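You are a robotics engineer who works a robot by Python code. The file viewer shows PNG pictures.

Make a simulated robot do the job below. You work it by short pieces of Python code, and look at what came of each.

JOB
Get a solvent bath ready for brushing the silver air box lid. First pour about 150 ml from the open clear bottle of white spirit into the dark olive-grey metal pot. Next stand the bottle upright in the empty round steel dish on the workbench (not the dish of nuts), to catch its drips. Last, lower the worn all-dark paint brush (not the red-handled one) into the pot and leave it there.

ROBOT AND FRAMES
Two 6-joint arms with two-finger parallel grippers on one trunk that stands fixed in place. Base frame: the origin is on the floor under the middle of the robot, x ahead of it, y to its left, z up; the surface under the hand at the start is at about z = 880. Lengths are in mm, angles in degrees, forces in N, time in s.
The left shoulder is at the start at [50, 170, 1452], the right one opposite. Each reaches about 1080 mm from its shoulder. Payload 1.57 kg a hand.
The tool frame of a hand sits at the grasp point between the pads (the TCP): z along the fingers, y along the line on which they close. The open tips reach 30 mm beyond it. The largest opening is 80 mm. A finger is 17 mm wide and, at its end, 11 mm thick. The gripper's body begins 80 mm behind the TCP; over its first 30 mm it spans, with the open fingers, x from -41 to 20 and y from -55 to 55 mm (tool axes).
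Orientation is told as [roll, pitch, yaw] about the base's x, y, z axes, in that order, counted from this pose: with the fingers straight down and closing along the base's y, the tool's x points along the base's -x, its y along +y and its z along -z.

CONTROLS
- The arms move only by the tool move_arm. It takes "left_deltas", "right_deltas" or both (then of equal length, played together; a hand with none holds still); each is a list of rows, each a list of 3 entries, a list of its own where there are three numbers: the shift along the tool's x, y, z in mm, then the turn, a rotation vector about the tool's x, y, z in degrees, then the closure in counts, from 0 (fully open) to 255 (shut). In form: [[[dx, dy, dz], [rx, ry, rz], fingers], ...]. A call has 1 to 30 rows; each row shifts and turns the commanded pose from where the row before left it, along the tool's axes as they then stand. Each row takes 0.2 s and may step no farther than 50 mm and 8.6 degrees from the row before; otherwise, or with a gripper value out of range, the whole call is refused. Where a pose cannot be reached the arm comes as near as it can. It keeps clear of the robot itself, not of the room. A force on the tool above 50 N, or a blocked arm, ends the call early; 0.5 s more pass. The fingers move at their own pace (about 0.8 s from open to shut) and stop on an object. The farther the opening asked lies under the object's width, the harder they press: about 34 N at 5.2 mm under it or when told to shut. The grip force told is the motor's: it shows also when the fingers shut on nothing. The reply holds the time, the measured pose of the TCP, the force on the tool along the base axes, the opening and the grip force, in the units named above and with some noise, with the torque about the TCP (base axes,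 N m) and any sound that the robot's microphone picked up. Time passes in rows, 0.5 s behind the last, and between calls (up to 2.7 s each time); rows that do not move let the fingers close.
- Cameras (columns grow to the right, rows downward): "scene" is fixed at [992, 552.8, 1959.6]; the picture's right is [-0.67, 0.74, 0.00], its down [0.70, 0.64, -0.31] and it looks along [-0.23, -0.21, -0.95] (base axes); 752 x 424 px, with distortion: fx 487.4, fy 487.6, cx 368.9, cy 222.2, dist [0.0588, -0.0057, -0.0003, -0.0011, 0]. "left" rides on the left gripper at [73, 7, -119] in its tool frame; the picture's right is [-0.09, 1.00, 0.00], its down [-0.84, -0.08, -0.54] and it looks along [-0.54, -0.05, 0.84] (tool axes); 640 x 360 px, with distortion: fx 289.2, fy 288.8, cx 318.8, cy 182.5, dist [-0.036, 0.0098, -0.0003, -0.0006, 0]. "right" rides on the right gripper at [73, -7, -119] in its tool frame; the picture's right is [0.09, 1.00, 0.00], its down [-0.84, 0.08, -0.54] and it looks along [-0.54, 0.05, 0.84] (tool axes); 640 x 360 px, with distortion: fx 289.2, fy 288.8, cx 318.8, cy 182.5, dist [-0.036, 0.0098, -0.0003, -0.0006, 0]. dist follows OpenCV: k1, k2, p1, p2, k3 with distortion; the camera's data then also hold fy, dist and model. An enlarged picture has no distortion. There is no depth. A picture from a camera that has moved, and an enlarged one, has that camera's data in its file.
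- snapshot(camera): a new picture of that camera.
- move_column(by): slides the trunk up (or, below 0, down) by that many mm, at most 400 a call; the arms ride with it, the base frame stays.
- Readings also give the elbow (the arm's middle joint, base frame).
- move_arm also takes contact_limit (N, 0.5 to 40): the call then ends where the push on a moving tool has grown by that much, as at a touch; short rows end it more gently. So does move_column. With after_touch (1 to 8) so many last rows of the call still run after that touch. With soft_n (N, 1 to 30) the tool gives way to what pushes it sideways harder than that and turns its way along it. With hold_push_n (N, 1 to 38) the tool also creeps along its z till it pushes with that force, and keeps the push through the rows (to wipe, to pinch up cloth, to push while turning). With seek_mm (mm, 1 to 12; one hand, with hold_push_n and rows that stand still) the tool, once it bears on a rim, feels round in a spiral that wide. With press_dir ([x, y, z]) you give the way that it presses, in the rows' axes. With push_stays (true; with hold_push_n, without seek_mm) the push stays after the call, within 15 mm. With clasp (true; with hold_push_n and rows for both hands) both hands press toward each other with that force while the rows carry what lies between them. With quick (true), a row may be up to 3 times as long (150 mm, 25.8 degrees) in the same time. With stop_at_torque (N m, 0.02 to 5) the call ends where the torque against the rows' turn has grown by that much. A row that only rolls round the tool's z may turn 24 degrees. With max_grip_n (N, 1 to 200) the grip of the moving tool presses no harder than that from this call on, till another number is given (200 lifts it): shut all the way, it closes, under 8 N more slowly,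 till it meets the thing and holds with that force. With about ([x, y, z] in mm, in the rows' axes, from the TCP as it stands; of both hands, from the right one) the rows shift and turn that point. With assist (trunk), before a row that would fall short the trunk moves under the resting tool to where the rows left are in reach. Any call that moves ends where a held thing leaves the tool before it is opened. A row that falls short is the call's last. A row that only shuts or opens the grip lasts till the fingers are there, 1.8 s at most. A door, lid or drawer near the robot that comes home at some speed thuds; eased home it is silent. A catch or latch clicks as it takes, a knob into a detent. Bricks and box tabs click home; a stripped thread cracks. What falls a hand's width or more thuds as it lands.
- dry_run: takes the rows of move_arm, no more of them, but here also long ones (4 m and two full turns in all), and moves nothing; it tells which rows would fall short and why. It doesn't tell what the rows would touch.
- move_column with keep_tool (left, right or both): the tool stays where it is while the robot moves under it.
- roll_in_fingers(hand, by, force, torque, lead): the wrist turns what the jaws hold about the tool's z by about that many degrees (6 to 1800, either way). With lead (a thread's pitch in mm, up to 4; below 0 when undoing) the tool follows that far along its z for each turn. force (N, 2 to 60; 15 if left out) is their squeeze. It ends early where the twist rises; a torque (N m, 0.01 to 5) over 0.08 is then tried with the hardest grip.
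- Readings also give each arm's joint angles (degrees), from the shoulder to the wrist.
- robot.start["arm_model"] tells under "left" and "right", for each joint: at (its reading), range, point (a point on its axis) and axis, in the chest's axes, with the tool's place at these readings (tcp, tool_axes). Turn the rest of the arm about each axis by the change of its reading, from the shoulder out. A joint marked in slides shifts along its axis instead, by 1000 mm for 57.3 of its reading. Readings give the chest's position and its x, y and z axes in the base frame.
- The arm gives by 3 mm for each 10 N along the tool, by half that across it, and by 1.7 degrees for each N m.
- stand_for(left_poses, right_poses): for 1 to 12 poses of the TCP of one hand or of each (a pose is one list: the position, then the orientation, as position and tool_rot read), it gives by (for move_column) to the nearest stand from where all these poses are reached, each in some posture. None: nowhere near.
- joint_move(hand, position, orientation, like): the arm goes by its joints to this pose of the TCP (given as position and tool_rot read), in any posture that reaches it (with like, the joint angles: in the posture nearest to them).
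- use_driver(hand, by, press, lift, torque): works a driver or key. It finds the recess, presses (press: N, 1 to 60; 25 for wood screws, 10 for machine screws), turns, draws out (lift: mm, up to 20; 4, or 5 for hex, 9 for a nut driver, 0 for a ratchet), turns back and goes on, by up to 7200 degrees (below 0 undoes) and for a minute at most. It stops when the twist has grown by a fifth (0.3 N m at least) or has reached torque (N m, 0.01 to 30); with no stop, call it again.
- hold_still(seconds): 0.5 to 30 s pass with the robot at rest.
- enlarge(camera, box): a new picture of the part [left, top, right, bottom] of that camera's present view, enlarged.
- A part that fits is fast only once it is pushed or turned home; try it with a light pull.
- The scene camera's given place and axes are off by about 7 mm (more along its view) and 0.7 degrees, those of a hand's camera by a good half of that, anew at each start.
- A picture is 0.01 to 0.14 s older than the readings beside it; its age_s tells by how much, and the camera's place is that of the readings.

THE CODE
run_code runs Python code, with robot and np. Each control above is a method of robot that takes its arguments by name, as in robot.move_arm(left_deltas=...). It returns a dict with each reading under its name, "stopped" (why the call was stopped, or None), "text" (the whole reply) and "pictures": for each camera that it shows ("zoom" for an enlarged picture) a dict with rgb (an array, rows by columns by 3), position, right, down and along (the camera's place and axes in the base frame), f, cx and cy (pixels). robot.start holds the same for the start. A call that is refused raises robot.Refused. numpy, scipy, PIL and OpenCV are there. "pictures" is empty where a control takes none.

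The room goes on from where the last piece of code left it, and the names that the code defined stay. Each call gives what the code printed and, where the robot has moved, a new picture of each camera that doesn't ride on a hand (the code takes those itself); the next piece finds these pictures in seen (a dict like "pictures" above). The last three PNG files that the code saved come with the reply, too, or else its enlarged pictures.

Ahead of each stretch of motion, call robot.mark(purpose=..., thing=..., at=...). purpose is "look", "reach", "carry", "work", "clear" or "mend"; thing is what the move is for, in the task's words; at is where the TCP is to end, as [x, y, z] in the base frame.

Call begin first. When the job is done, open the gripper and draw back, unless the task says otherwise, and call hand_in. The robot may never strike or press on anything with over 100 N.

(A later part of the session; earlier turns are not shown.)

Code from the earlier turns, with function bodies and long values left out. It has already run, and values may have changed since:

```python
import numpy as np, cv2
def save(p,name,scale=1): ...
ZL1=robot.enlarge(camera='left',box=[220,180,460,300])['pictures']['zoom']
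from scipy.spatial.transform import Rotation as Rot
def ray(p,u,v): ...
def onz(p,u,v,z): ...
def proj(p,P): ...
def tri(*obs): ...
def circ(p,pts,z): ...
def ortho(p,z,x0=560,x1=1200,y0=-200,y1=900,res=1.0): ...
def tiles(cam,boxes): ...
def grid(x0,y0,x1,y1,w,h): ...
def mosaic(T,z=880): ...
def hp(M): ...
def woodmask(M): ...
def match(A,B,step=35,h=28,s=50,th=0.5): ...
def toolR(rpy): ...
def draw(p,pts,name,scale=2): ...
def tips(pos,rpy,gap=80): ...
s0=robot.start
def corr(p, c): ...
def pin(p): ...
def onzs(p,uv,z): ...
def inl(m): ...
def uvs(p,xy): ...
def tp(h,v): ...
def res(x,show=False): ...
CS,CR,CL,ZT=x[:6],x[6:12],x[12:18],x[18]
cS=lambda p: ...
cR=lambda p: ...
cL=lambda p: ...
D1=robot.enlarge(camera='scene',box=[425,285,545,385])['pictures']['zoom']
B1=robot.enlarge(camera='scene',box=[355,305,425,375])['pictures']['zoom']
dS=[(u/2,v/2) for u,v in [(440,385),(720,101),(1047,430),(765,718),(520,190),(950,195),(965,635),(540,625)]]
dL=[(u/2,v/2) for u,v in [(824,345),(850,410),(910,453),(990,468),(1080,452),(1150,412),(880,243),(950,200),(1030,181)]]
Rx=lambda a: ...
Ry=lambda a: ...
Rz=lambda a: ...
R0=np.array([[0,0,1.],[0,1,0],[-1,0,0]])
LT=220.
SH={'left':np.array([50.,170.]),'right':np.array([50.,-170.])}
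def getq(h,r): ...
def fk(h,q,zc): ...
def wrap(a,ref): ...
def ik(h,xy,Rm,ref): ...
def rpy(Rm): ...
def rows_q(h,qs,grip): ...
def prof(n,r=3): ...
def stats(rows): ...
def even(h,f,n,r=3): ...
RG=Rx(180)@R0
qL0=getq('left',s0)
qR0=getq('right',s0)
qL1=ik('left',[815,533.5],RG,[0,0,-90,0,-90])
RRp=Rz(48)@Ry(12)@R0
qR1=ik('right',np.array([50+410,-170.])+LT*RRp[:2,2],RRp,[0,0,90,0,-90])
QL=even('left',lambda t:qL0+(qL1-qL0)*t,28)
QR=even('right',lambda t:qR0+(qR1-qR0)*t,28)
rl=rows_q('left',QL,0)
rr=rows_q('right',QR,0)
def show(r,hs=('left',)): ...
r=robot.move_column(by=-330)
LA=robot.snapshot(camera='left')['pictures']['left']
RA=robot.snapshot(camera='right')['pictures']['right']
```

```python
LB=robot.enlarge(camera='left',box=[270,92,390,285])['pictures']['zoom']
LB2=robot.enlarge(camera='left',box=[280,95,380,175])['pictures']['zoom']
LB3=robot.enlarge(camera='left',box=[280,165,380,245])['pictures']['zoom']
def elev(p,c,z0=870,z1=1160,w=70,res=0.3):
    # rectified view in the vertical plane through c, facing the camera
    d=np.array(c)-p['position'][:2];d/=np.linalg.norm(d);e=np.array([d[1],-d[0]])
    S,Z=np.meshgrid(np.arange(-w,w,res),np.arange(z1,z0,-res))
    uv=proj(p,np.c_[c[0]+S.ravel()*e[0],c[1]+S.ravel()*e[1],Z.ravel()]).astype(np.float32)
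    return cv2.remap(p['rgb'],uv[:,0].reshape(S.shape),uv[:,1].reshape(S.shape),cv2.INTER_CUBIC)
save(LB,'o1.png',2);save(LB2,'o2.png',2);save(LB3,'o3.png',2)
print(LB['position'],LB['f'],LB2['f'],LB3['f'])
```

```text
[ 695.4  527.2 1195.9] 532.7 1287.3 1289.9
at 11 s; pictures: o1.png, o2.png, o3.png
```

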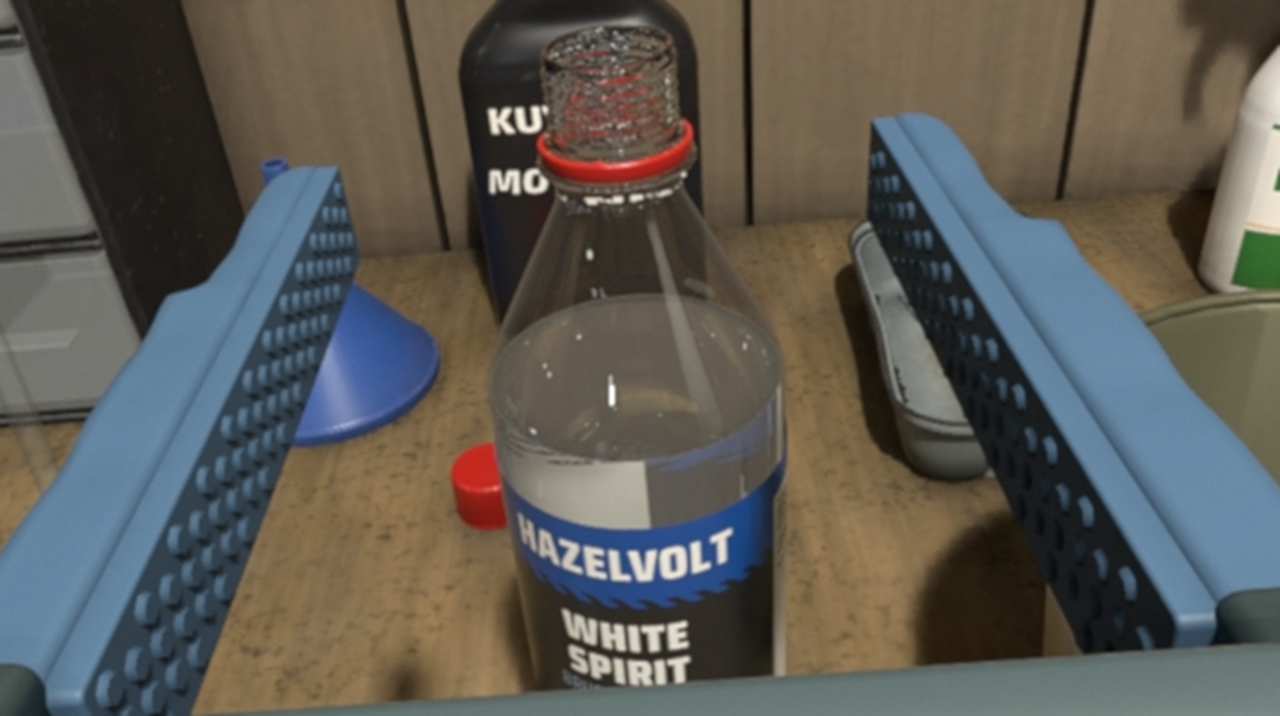

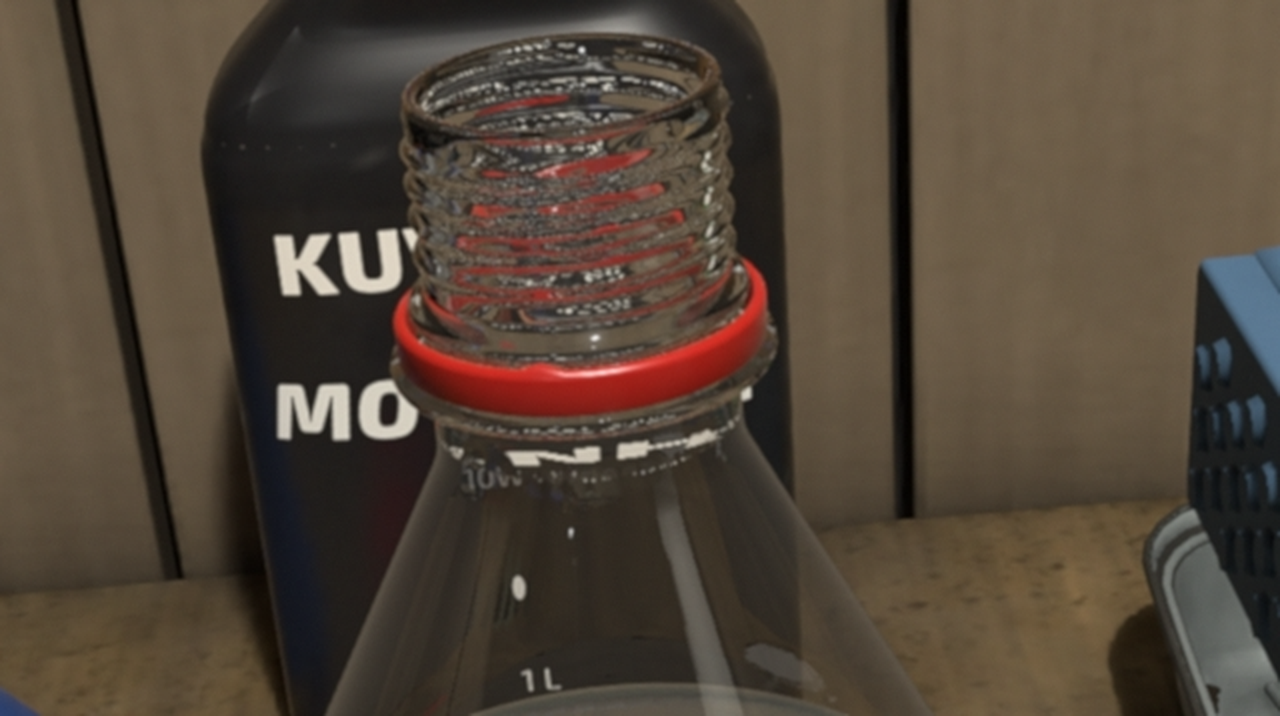

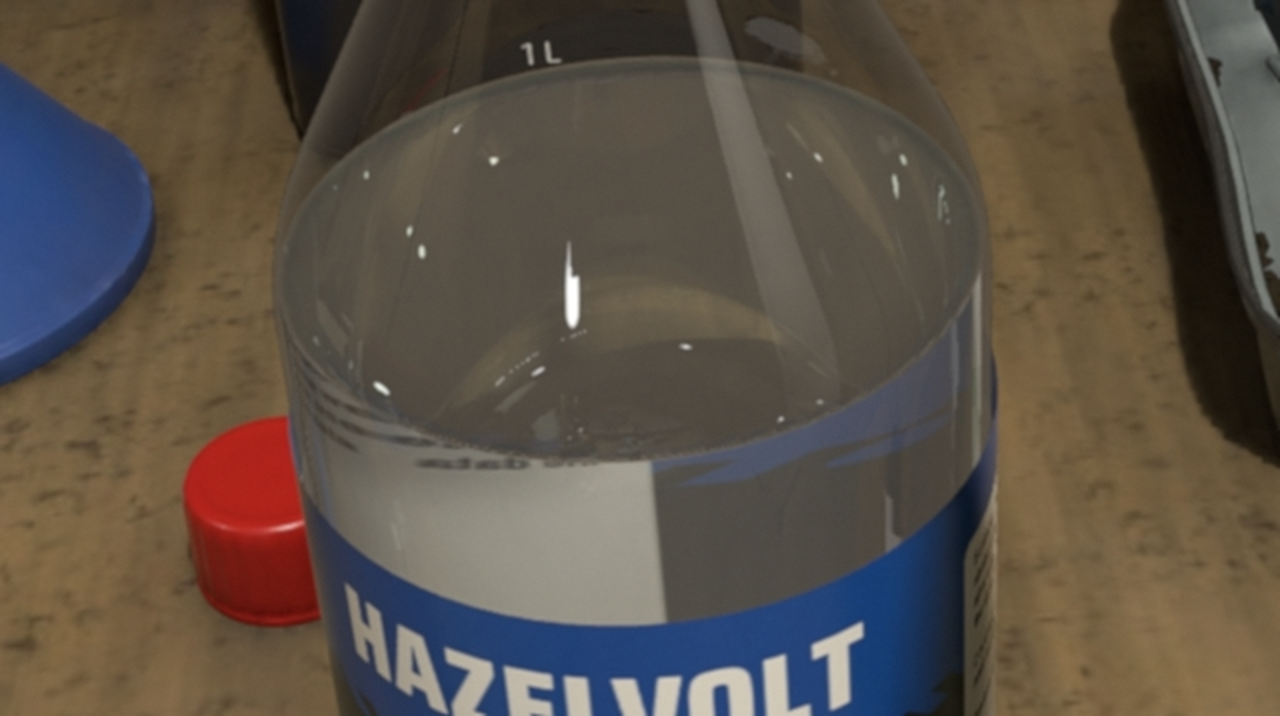

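```python
h2=lambda pts:[(u/2-.25,v/2-.25) for u,v in pts]
ringS=h2([(661,355),(781,229),(900,355),(781,476),(697,265),(865,268),(865,440),(697,440)])
ringL=h2([(393,322),(420,345),(470,365),(560,374),(650,363),(730,332),(767,290),(745,258),(410,290)])
for z in range(1090,1125,5): print('ring',z,circ(cS(B1),ringS,z),circ(cL(LB2),ringL,z))
mouthL=h2([(402,100),(440,132),(520,139),(620,127),(700,97),(720,68),(680,40),(580,33),(480,48),(420,75)])
for z in range(1115,1140,4): print('mouth',z,circ(cL(LB2),mouthL,z))
surfL=h2([(279,280),(310,370),(400,428),(500,455),(610,462),(760,440),(880,388),(960,320),(986,240),(950,155),(850,88),(680,56),(520,73),(400,120),(310,195)])
for z in range(1030,1065,4): print('surf',z,circ(cL(LB3),surfL,z))
labL=h2([(303,495),(380,570),(500,612),(630,626),(760,608),(880,556),(950,500),(994,435)])
for z in range(1010,1040,4): print('label',z,circ(cL(LB3),labL,z))
for z in range(1030,1065,5): print('bodyS',z,circ(cS(B1),h2([(514,360),(560,225),(650,160),(760,137),(880,170),(970,255),(1007,390),(985,500)]),z))
```

```text
ring 1090 (array([913.9, 532.8]), np.float64(17.4), np.float64(0.1)) (array([955.4, 531.1]), np.float64(19.7), np.float64(0.28))
ring 1095 (array([914.3, 532.9]), np.float64(17.3), np.float64(0.1)) (array([943.1, 531. ]), np.float64(18.8), np.float64(0.26))
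ring 1100 (array([914.8, 533.1]), np.float64(17.2), np.float64(0.1)) (array([930.7, 530.9]), np.float64(17.9), np.float64(0.25))
ring 1105 (array([915.2, 533.2]), np.float64(17.1), np.float64(0.1)) (array([918.4, 530.8]), np.float64(16.9), np.float64(0.24))
ring 1110 (array([915.7, 533.3]), np.float64(17.0), np.float64(0.1)) (array([906. , 530.6]), np.float64(16.0), np.float64(0.23))
ring 1115 (array([916.1, 533.4]), np.float64(16.9), np.float64(0.1)) (array([893.7, 530.5]), np.float64(15.0), np.float64(0.21))
ring 1120 (array([916.6, 533.6]), np.float64(16.8), np.float64(0.1)) (array([881.3, 530.4]), np.float64(14.1), np.float64(0.2))
mouth 1115 (array([950.3, 531.4]), np.float64(16.2), np.float64(0.29))
mouth 1119 (array([937.6, 531.2]), np.float64(15.4), np.float64(0.28))
mouth 1123 (array([924.9, 531.1]), np.float64(14.6), np.float64(0.26))
mouth 1127 (array([912.2, 530.9]), np.float64(13.8), np.float64(0.25))
mouth 1131 (array([899.5, 530.8]), np.float64(13.0), np.float64(0.23))
mouth 1135 (array([886.8, 530.7]), np.float64(12.2), np.float64(0.22))
mouth 1139 (array([874.1, 530.5]), np.float64(11.4), np.float64(0.2))
surf 1030 (array([935.3, 531.1]), np.float64(39.7), np.float64(0.22))
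surf 1034 (array([929.5, 531. ]), np.float64(38.8), np.float64(0.22))
surf 1038 (array([923.7, 531. ]), np.float64(37.8), np.float64(0.21))
surf 1042 (array([917.9, 530.9]), np.float64(36.8), np.float64(0.2))
surf 1046 (array([912.1, 530.8]), np.float64(35.9), np.float64(0.2))
surf 1050 (array([906.3, 530.8]), np.float64(34.9), np.float64(0.19))
surf 1054 (array([900.5, 530.7]), np.float64(33.9), np.float64(0.19))
surf 1058 (array([894.7, 530.7]), np.float64(33.0), np.float64(0.18))
surf 1062 (array([888.9, 530.6]), np.float64(32.0), np.float64(0.18))
label 1010 (array([935.7, 531.3]), np.float64(42.0), np.float64(0.17))
label 1014 (array([930.5, 531.2]), np.float64(41.1), np.float64(0.16))
label 1018 (array([925.3, 531.2]), np.float64(40.2), np.float64(0.16))
label 1022 (array([920.1, 531.1]), np.float64(39.3), np.float64(0.16))
label 1026 (array([914.9, 531.1]), np.float64(38.4), np.float64(0.15))
label 1030 (array([909.7, 531. ]), np.float64(37.5), np.float64(0.15))
label 1034 (array([904.5, 530.9]), np.float64(36.6), np.float64(0.15))
label 1038 (array([899.4, 530.9]), np.float64(35.7), np.float64(0.14))
bodyS 1030 (array([914.6, 532.4]), np.float64(38.5), np.float64(0.36))
bodyS 1035 (array([915.1, 532.5]), np.float64(38.3), np.float64(0.36))
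bodyS 1040 (array([915.5, 532.6]), np.float64(38.1), np.float64(0.36))
bodyS 1045 (array([915.9, 532.7]), np.float64(37.9), np.float64(0.36))
bodyS 1050 (array([916.3, 532.9]), np.float64(37.6), np.float64(0.36))
bodyS 1055 (array([916.7, 533. ]), np.float64(37.4), np.float64(0.35))
bodyS 1060 (array([917.1, 533.1]), np.float64(37.2), np.float64(0.35))
at 11 s; pictures: none, as the robot has not moved
```

```python
r=robot.move_column(by=-141);show(r,('left','right'))
LC=robot.snapshot(camera='left')['pictures']['left']
LC2=robot.enlarge(camera='left',box=[210,60,430,200])['pictures']['zoom']
save(LC,'L.png',2);save(LC2,'o1.png',2)
for i in range(4):
    s=robot.snapshot(camera='left');print(s['pictures']['left']['position'],s['pictures']['left']['along'],s.get('left_position'),s.get('left_force'))
```

```text
t 13.3 stopped None chest [1.8, 0.5, 979.6]
left [814.9, 534.1, 979.6] [154.5, 89.7, -25.6] F [-0.6, 0.4, 0.7] T [0.0, -0.05, 0.05] gap 80.3 0.1 [33.7, 0.0, 7.3, 7.3, 90.5, -33.7, 89.6]
right [603.9, -9.2, 934.4] [0.1, -78.1, 47.7] F [0.1, -0.5, -0.2] T [0.05, 0.0, -0.02] gap 79.9 0.1 [0.0, 0.0, 0.1, 0.3, 74.2, -49.0, -79.5]
[ 697.2  528.7 1054. ] [ 0.84  0.05 -0.54] None None
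[ 697.2  528.7 1054. ] [ 0.84  0.05 -0.54] None None
[ 697.2  528.7 1054. ] [ 0.84  0.05 -0.54] None None
[ 697.2  528.7 1054. ] [ 0.84  0.05 -0.54] None None
at 13 s; pictures: scene, L.png, o1.png
```

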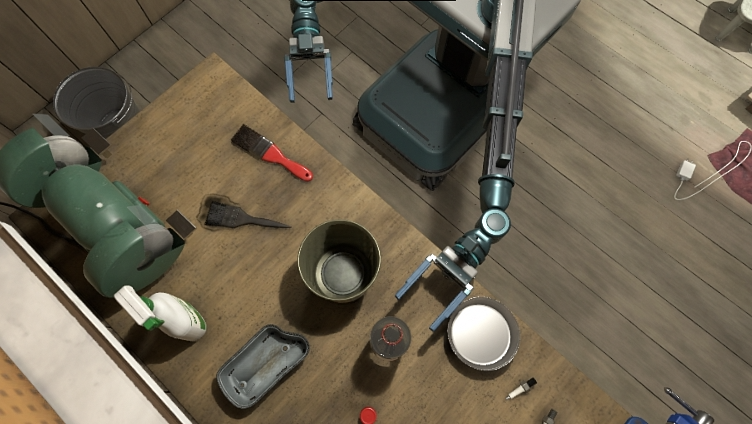

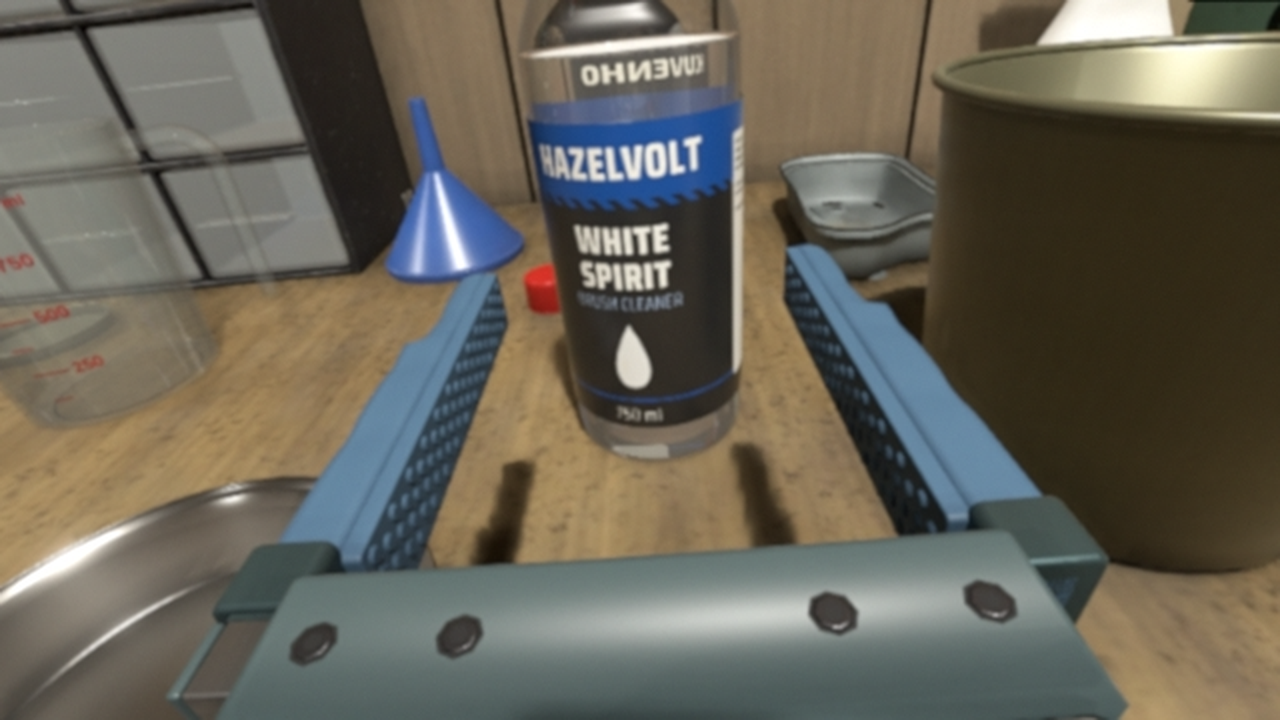

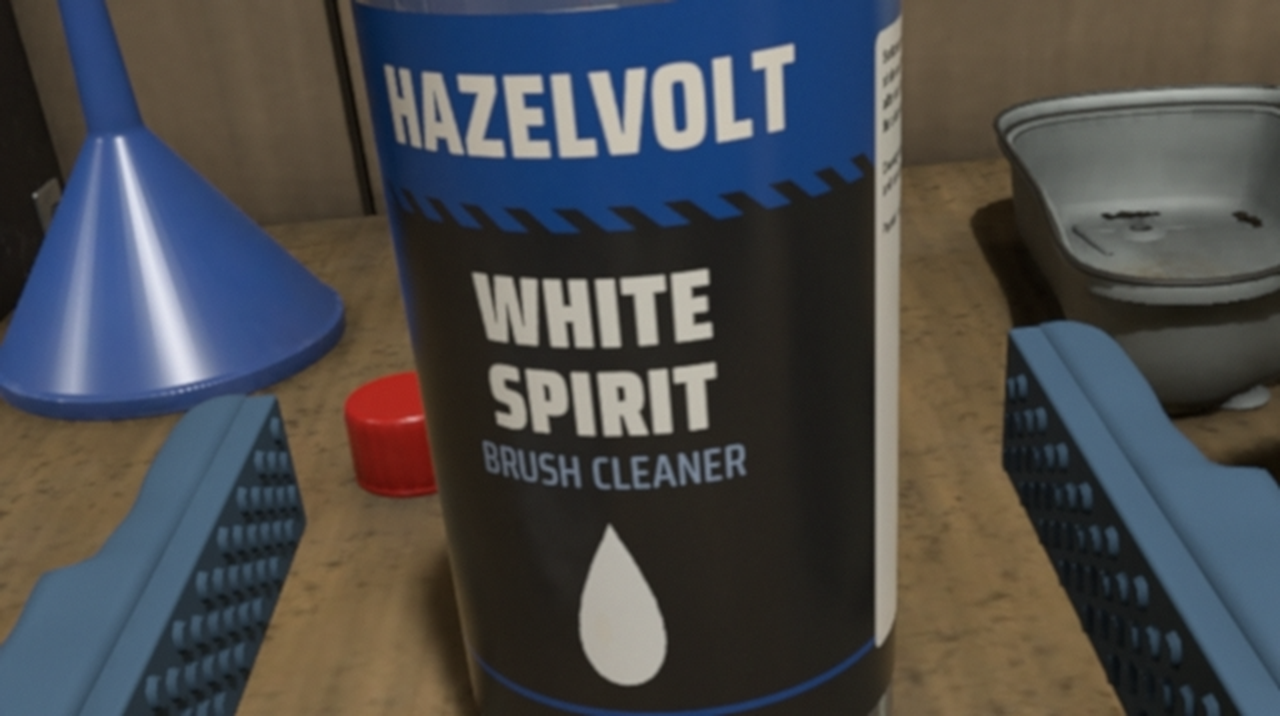

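```python
p=cL(LC2)
def onx(p,u,v,x):
    o,d=ray(p,u,v);return o+d*(x-o[0])/d[0]
for u,v in h2([(366,60),(391,220),(423,370),(451,560),(901,100),(900,300),(897,560)]):
    o,d=ray(p,u,v);n=np.array([-d[1],d[0]]);n/=np.linalg.norm(n)
    print(onx(p,u,v,915.5),'dist to (915.5,532):',round(n@(o[:2]-[915.5,532]),2))
for u,v in h2([(275,396),(306,520),(1009,330),(1003,468)]): print(onx(p,u,v,844.9))
hs=robot.hold_still(seconds=2);show(hs);print(hs['text'])
```

```text
[ 915.5   569.64 1013.33] dist to (915.5,532): 37.03
[915.5  570.12 990.46] dist to (915.5,532): 37.49
[915.5  569.27 966.3 ] dist to (915.5,532): 36.68
[915.5  570.18 931.49] dist to (915.5,532): 37.54
[ 915.5   493.98 1001.1 ] dist to (915.5,532): -37.52
[915.5  493.8  971.07] dist to (915.5,532): -37.68
[915.5  493.82 924.46] dist to (915.5,532): -37.67
[844.9  573.03 992.94]
[844.9  572.82 977.63]
[844.9  493.91 993.33]
[844.9  493.76 977.  ]
t 15.3 stopped None chest [1.9, 0.5, 979.6]
left [815.0, 534.0, 979.5] [148.0, 89.8, -32.2] F [0.2, -0.2, 0.4] T [0.02, -0.01, 0.01] gap 80.3 0.1 [33.7, 0.0, 7.3, 7.3, 90.5, -33.8, 89.7]
time: 15.3
left_position: [815.0, 534.0, 979.5]
left_tool_rot: [148.0, 89.8, -32.2]
left_force: [0.2, -0.2, 0.4]
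left_mean force: [-0.2, 0.07, -0.03]
left_wrist_torque: [0.02, -0.01, 0.01]
left_finger_gap: 80.3
left_grasp_force: 0.1
left_joint angles: [33.7, 0.0, 7.3, 7.3, 90.5, -33.8, 89.7]
left_elbow: [511.6, 477.8, 980.3]
right_position: [603.9, -9.1, 934.3]
right_tool_rot: [0.2, -78.0, 47.7]
right_force: [0.0, -1.2, 0.2]
right_mean force: [0.22, 0.04, -0.05]
right_wrist_torque: [-0.03, 0.0, -0.01]
right_finger_gap: 79.9
right_grasp_force: 0.2
right_joint angles: [0.0, 0.0, 0.1, 0.3, 74.2, -49.0, -79.4]
right_elbow: [358.0, -168.3, 981.3]
trunk travel left (down, up): [-486.0, 484.0]
chest position: [1.9, 0.5, 979.6]
chest axes: [[1.0, 0.0, -0.0011], [0.0, 1.0, -0.0006], [0.0011, 0.0006, 1.0]]
at 15 s; pictures: scene
```

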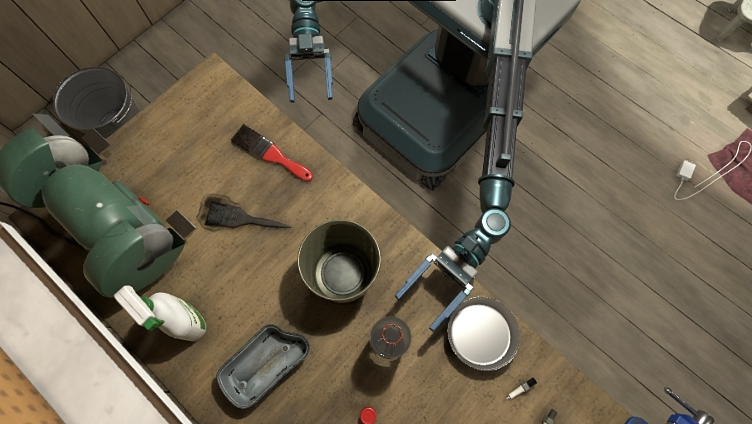

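```python
s=prof(12,3);rows=[]
lat=np.minimum(1,s/0.3)*1.8
for k in range(12): rows.append([[0,float(lat[k+1]-lat[k]),float((s[k+1]-s[k])*101)],[0,0,0],0])
r=robot.move_arm(left_deltas=rows);show(r)
LD=robot.snapshot(camera='left')['pictures']['left'];save(LD,'L.png',2)
save(robot.enlarge(camera='scene',box=[335,290,460,380])['pictures']['zoom'],'o1.png',2)
```

```text
t 18.0 stopped None chest [2.0, 0.5, 979.6]
left [915.1, 532.1, 979.3] [142.0, 89.8, -38.2] F [-0.4, 0.4, 0.3] T [0.01, -0.04, -0.01] gap 80.3 0.2 [29.3, 0.0, 9.7, 9.7, 90.5, -29.3, 89.7]
at 18 s; pictures: scene, L.png, o1.png
```

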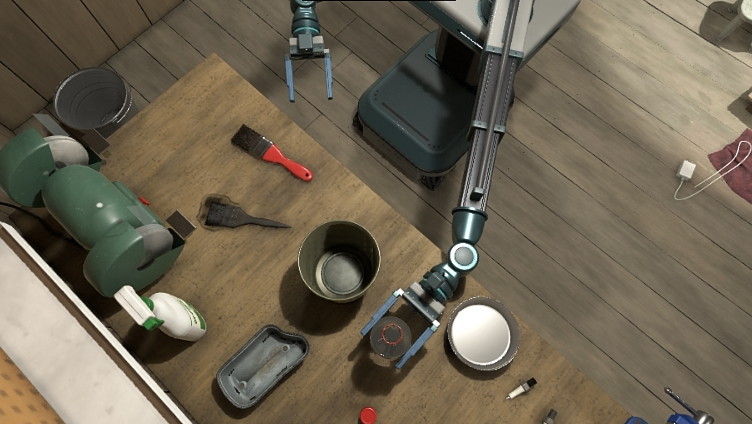

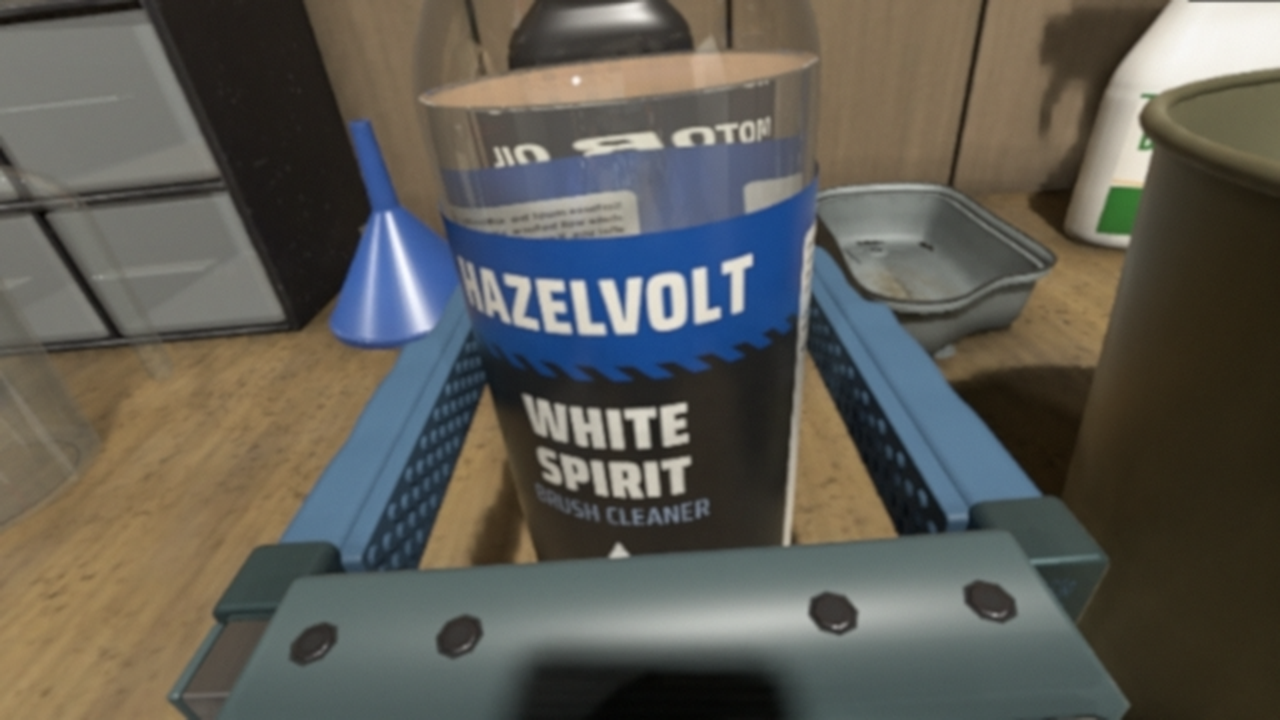

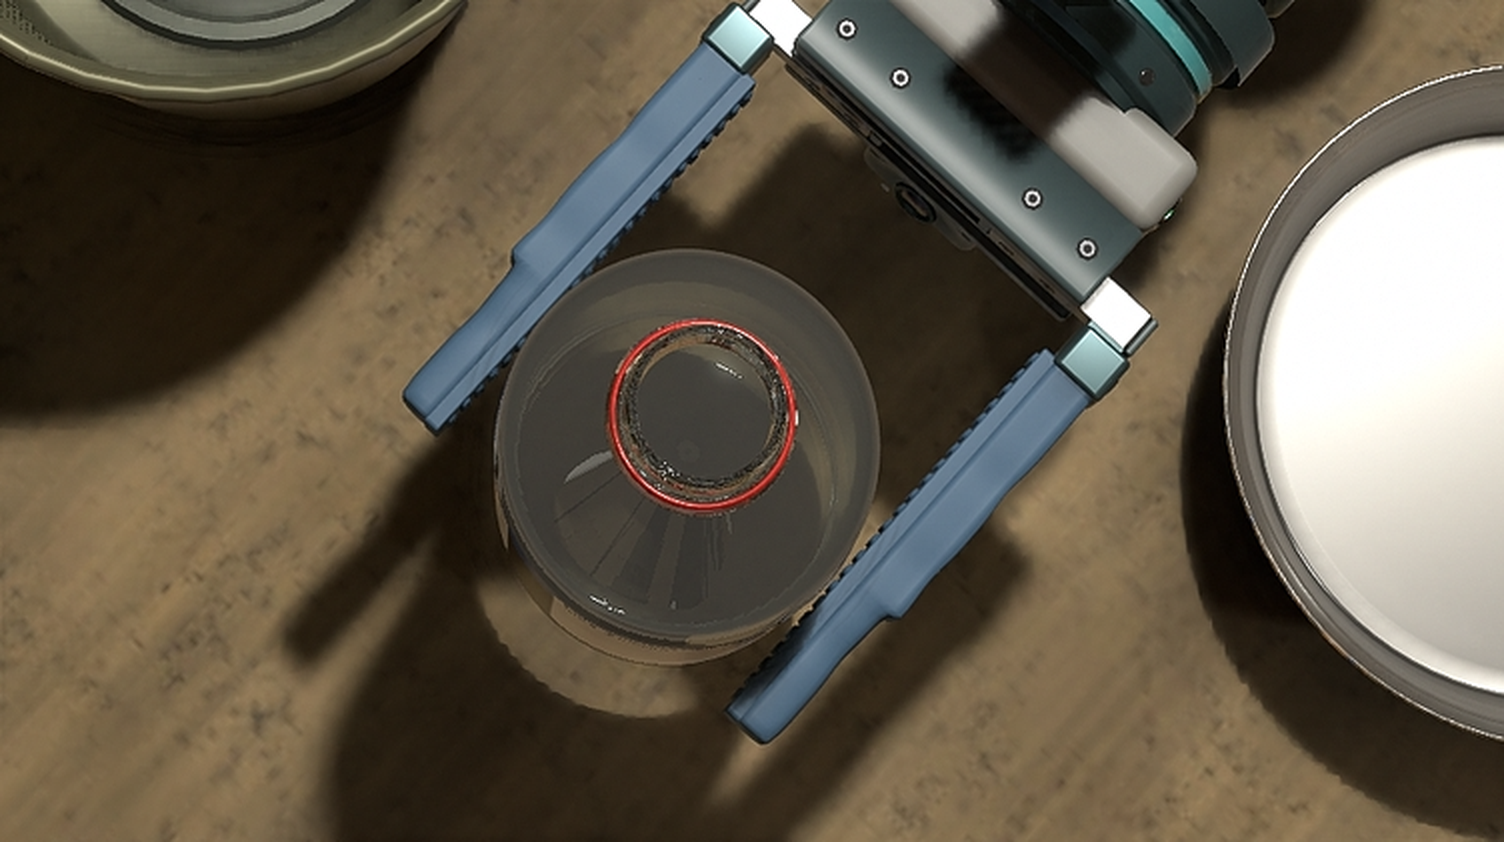

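```python
C=np.array([915.5,531.0])
def prof_r(p,pts,zs):
    out=np.full(len(zs),1e3)
    for u,v in pts:
        o,d=ray(p,u,v);P=o+np.outer((zs-o[2])/d[2],d);out=np.minimum(out,np.linalg.norm(P[:,:2]-C,axis=1))
    return out
def dens(pts,n=20):
    pts=np.array(pts,float);return np.concatenate([np.linspace(pts[i],pts[i+1],n) for i in range(len(pts)-1)])
zs=np.arange(1030,1101,5.)
a=np.minimum(prof_r(cL(LB3),dens(h2([(287,400),(275,300),(276,250),(286,200),(305,135),(330,70),(362,0)])),zs),prof_r(cL(LB2),dens(h2([(328,716),(380,590),(437,455),(436,420)])),zs))
b=np.minimum(prof_r(cL(LB3),dens(h2([(993,350),(991,250),(983,195),(965,145),(935,85),(880,0)])),zs),prof_r(cL(LB2),dens(h2([(932,716),(850,590),(745,430),(742,400)])),zs))
print(np.c_[zs-ZT,a,b])
HZ=np.array([0,2.9,3,8,160,165,170,175,180,219,249.]);HR=np.array([0,0,31,36.8,36.8,36.6,35.6,34,31.8,12.5,11.5])
def vol(theta,head=0.,HZ=HZ,HR=HR):
    z=np.arange(0.25,249,0.5);rr=np.interp(z,HZ,HR)+1e-6;t=np.radians(theta)
    # pour side s>0; height = z cos - s sin
    lev=249*np.cos(t)-HR[-1]*np.sin(t)+head
    s0_=np.clip((z*np.cos(t)-lev)/np.sin(t)/rr,-1,1)
    return float((rr**2*(np.arccos(s0_)-s0_*np.sqrt(1-s0_**2))).sum()*.5/1000)
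z=np.arange(0.25,166.5,.5);V0=(np.pi*np.interp(z,HZ,HR)**2).sum()*.5/1000;print('V0',V0)
for t in range(50,96,2): print(t,round(vol(t)),round(vol(t,3)))
P0=robot.enlarge(camera='scene',box=[277,225,402,295])['pictures']['zoom'];save(P0,'o1.png',2)
```

```text
[[152.69  37.36  37.46]
 [157.69  37.13  37.34]
 [162.69  36.9   37.23]
 [167.69  36.31  36.75]
 [172.69  34.86  35.39]
 [177.69  32.9   33.08]
 [182.69  30.3   30.52]
 [187.69  27.71  27.97]
 [192.69  25.22  25.42]
 [197.69  22.73  22.85]
 [202.69  20.2   20.28]
 [207.69  17.68  17.71]
 [212.69  15.14  15.13]
 [217.69  14.15  14.35]
 [222.69  16.83  17.93]]
V0 692.1927226061129
50 814 816
52 813 815
54 813 815
56 812 815
58 810 814
60 807 813
62 802 810
64 796 805
66 787 799
68 776 790
70 762 778
72 745 764
74 722 745
76 693 719
78 652 685
80 597 636
82 530 573
84 458 503
86 384 429
88 310 355
90 238 281
92 170 211
94 109 146
at 18 s; pictures: o1.png
```

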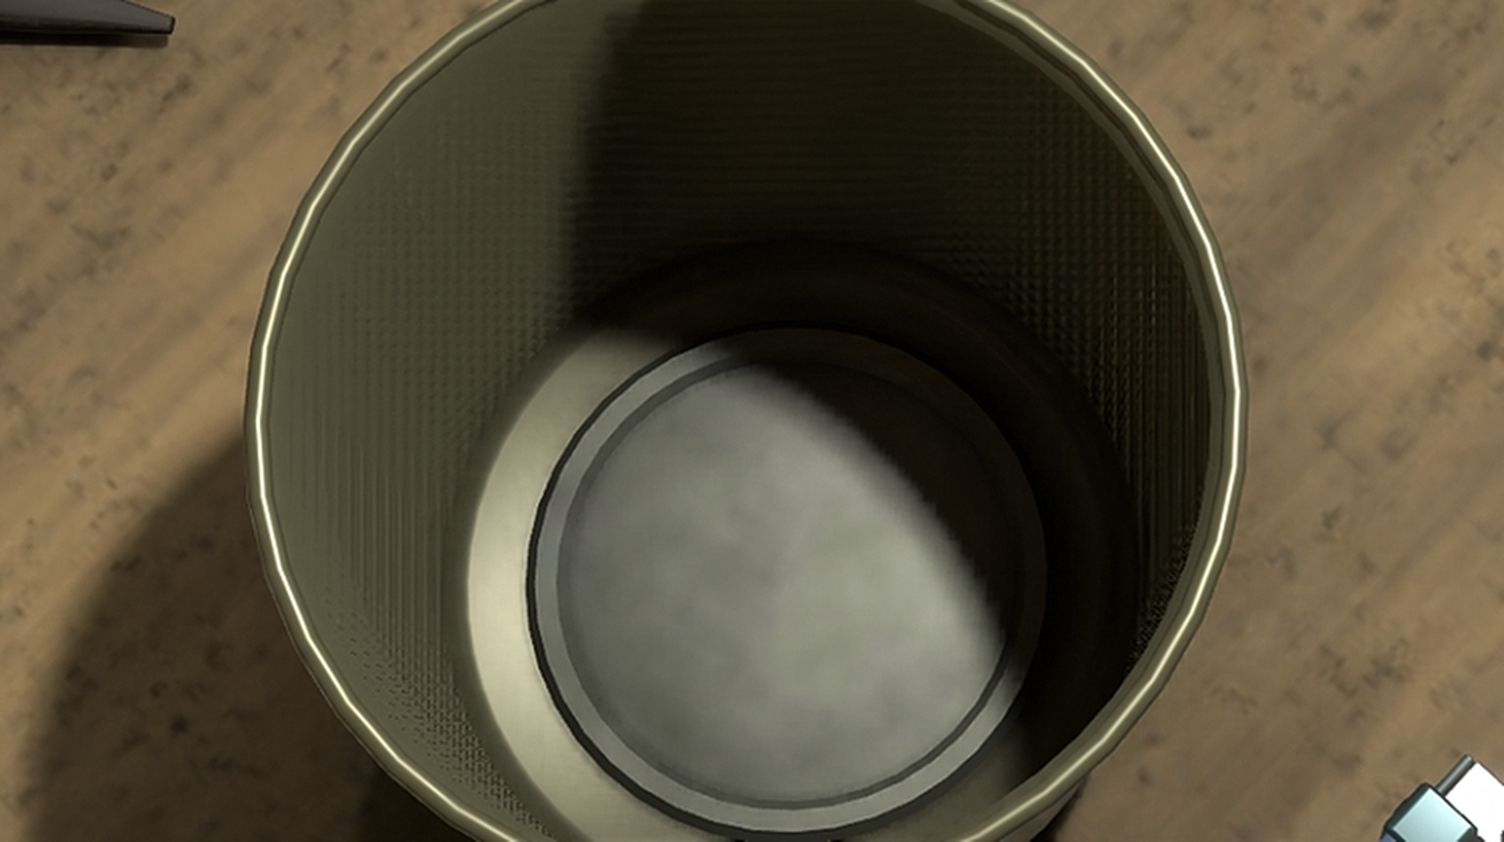

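```python
r=robot.move_arm(left_deltas=[[[0,0,0],[0,0,0],255]],max_grip_n=28);show(r)
assert 68<r['left_finger_gap']<78
robot.mark(purpose='carry',thing='bottle of white spirit',at=[872,530,1052])
r=robot.move_column(by=73);show(r)
W=[]
for i in range(4):
    hs=robot.hold_still(seconds=0.6);W.append(hs['left_mean force']);print(hs['time'],hs['left_mean force'],hs['left_wrist_torque'],hs['right_mean force'])
show(hs)
LE=robot.snapshot(camera='left')['pictures']['left'];save(LE,'L.png',2)
save(robot.enlarge(camera='right',box=[290,30,450,170])['pictures']['zoom'],'o1.png',2)
```

```text
t 19.5 stopped None chest [1.8, 0.5, 979.6]
left [915.4, 532.3, 979.1] [112.9, 89.8, -67.2] F [-1.4, 1.4, 2.0] T [0.02, 0.0, -0.01] gap 69.6 24.3 [29.3, 0.0, 9.7, 9.7, 90.3, -29.3, 89.9]
t 21.4 stopped None chest [0.5, 1.0, 1053.2]
left [916.7, 529.8, 1052.0] [115.2, 89.8, -65.0] F [-0.2, -3.0, 4.2] T [-0.15, 0.08, 0.03] gap 64.5 22.6 [29.2, 0.0, 9.7, 9.7, 90.2, -29.3, 89.9]
22.0 [-0.9, -2.29, 4.08] [-0.16, 0.14, 0.06] [0.08, -0.07, 0.27]
22.6 [-0.94, -2.25, 3.77] [-0.13, 0.11, -0.02] [0.11, 0.12, 0.35]
23.2 [-0.77, -2.32, 4.37] [-0.15, 0.06, 0.02] [0.09, 0.05, -0.54]
23.8 [-0.68, -1.94, 4.04] [-0.17, 0.08, 0.03] [-0.37, 0.0, 0.39]
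t 23.8 stopped None chest [0.6, 1.0, 1053.2]
left [916.7, 529.9, 1052.0] [112.6, 89.8, -67.6] F [-1.0, -1.7, 3.1] T [-0.17, 0.08, 0.03] gap 64.2 22.3 [29.2, 0.0, 9.7, 9.7, 90.2, -29.3, 90.0]
at 24 s; pictures: scene, L.png, o1.png
```

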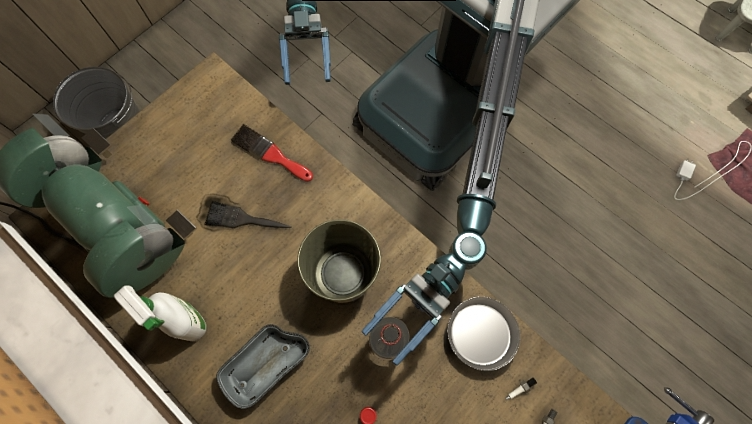

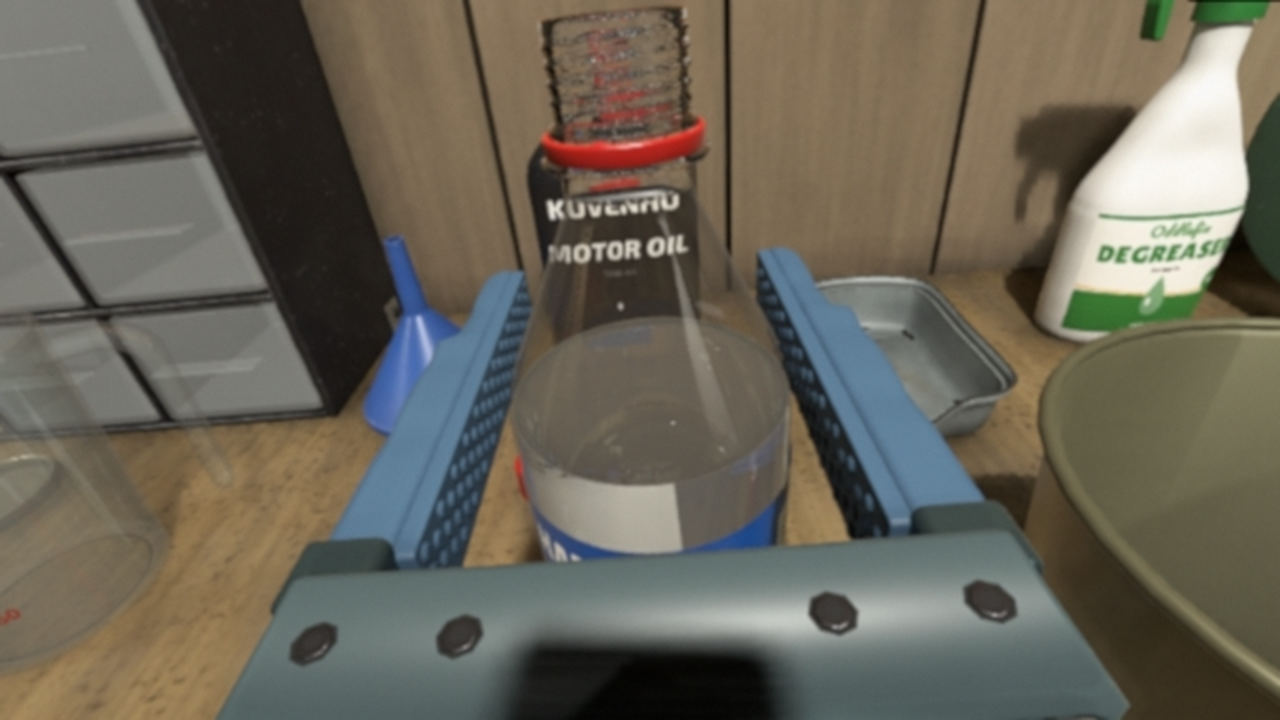

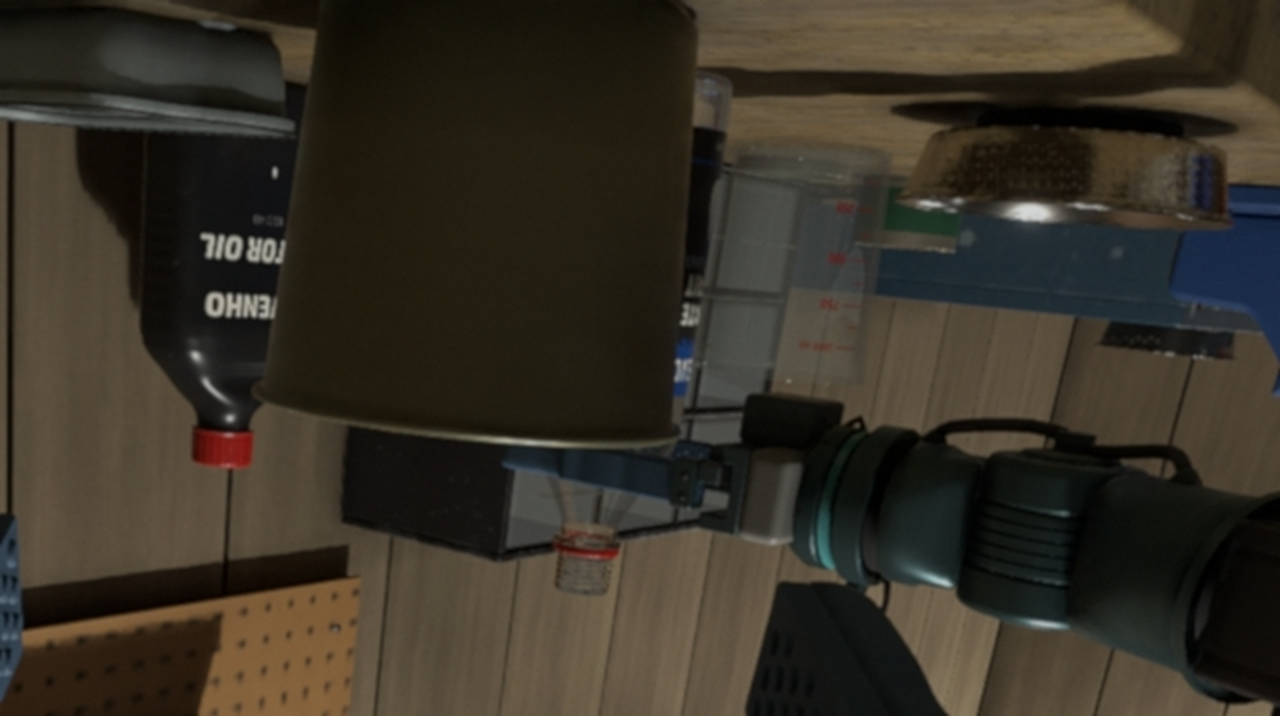

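```python
print(r['text'])
S2=robot.enlarge(camera='scene',box=[335,290,460,380])['pictures']['zoom'];save(S2,'o1.png',2)
LF=robot.enlarge(camera='left',box=[220,110,430,280])['pictures']['zoom'];save(LF,'o2.png',2)
RF=robot.enlarge(camera='right',box=[320,30,420,150])['pictures']['zoom'];save(RF,'o3.png',2)
```

```text
time: 21.4
left_position: [916.7, 529.8, 1052.0]
left_tool_rot: [115.2, 89.8, -65.0]
left_force: [-0.2, -3.0, 4.2]
left_wrist_torque: [-0.15, 0.08, 0.03]
left_finger_gap: 64.5
left_grasp_force: 22.6
left_joint angles: [29.2, 0.0, 9.7, 9.7, 90.2, -29.3, 89.9]
left_elbow: [607.2, 483.0, 1053.8]
right_position: [602.3, -9.3, 1007.6]
right_tool_rot: [0.2, -78.0, 47.7]
right_force: [0.3, 0.5, 0.0]
right_wrist_torque: [0.02, -0.01, 0.0]
right_finger_gap: 79.9
right_grasp_force: 0.1
right_joint angles: [0.0, 0.0, 0.1, 0.3, 74.1, -49.0, -79.4]
right_elbow: [358.0, -171.0, 1052.9]
trunk travel left (down, up): [-559.0, 411.0]
chest position: [0.5, 1.0, 1053.2]
chest axes: [[1.0, 0.0, -0.0008], [0.0, 1.0, -0.0002], [0.0008, 0.0002, 1.0]]
at 24 s; pictures: o1.png, o2.png, o3.png
```

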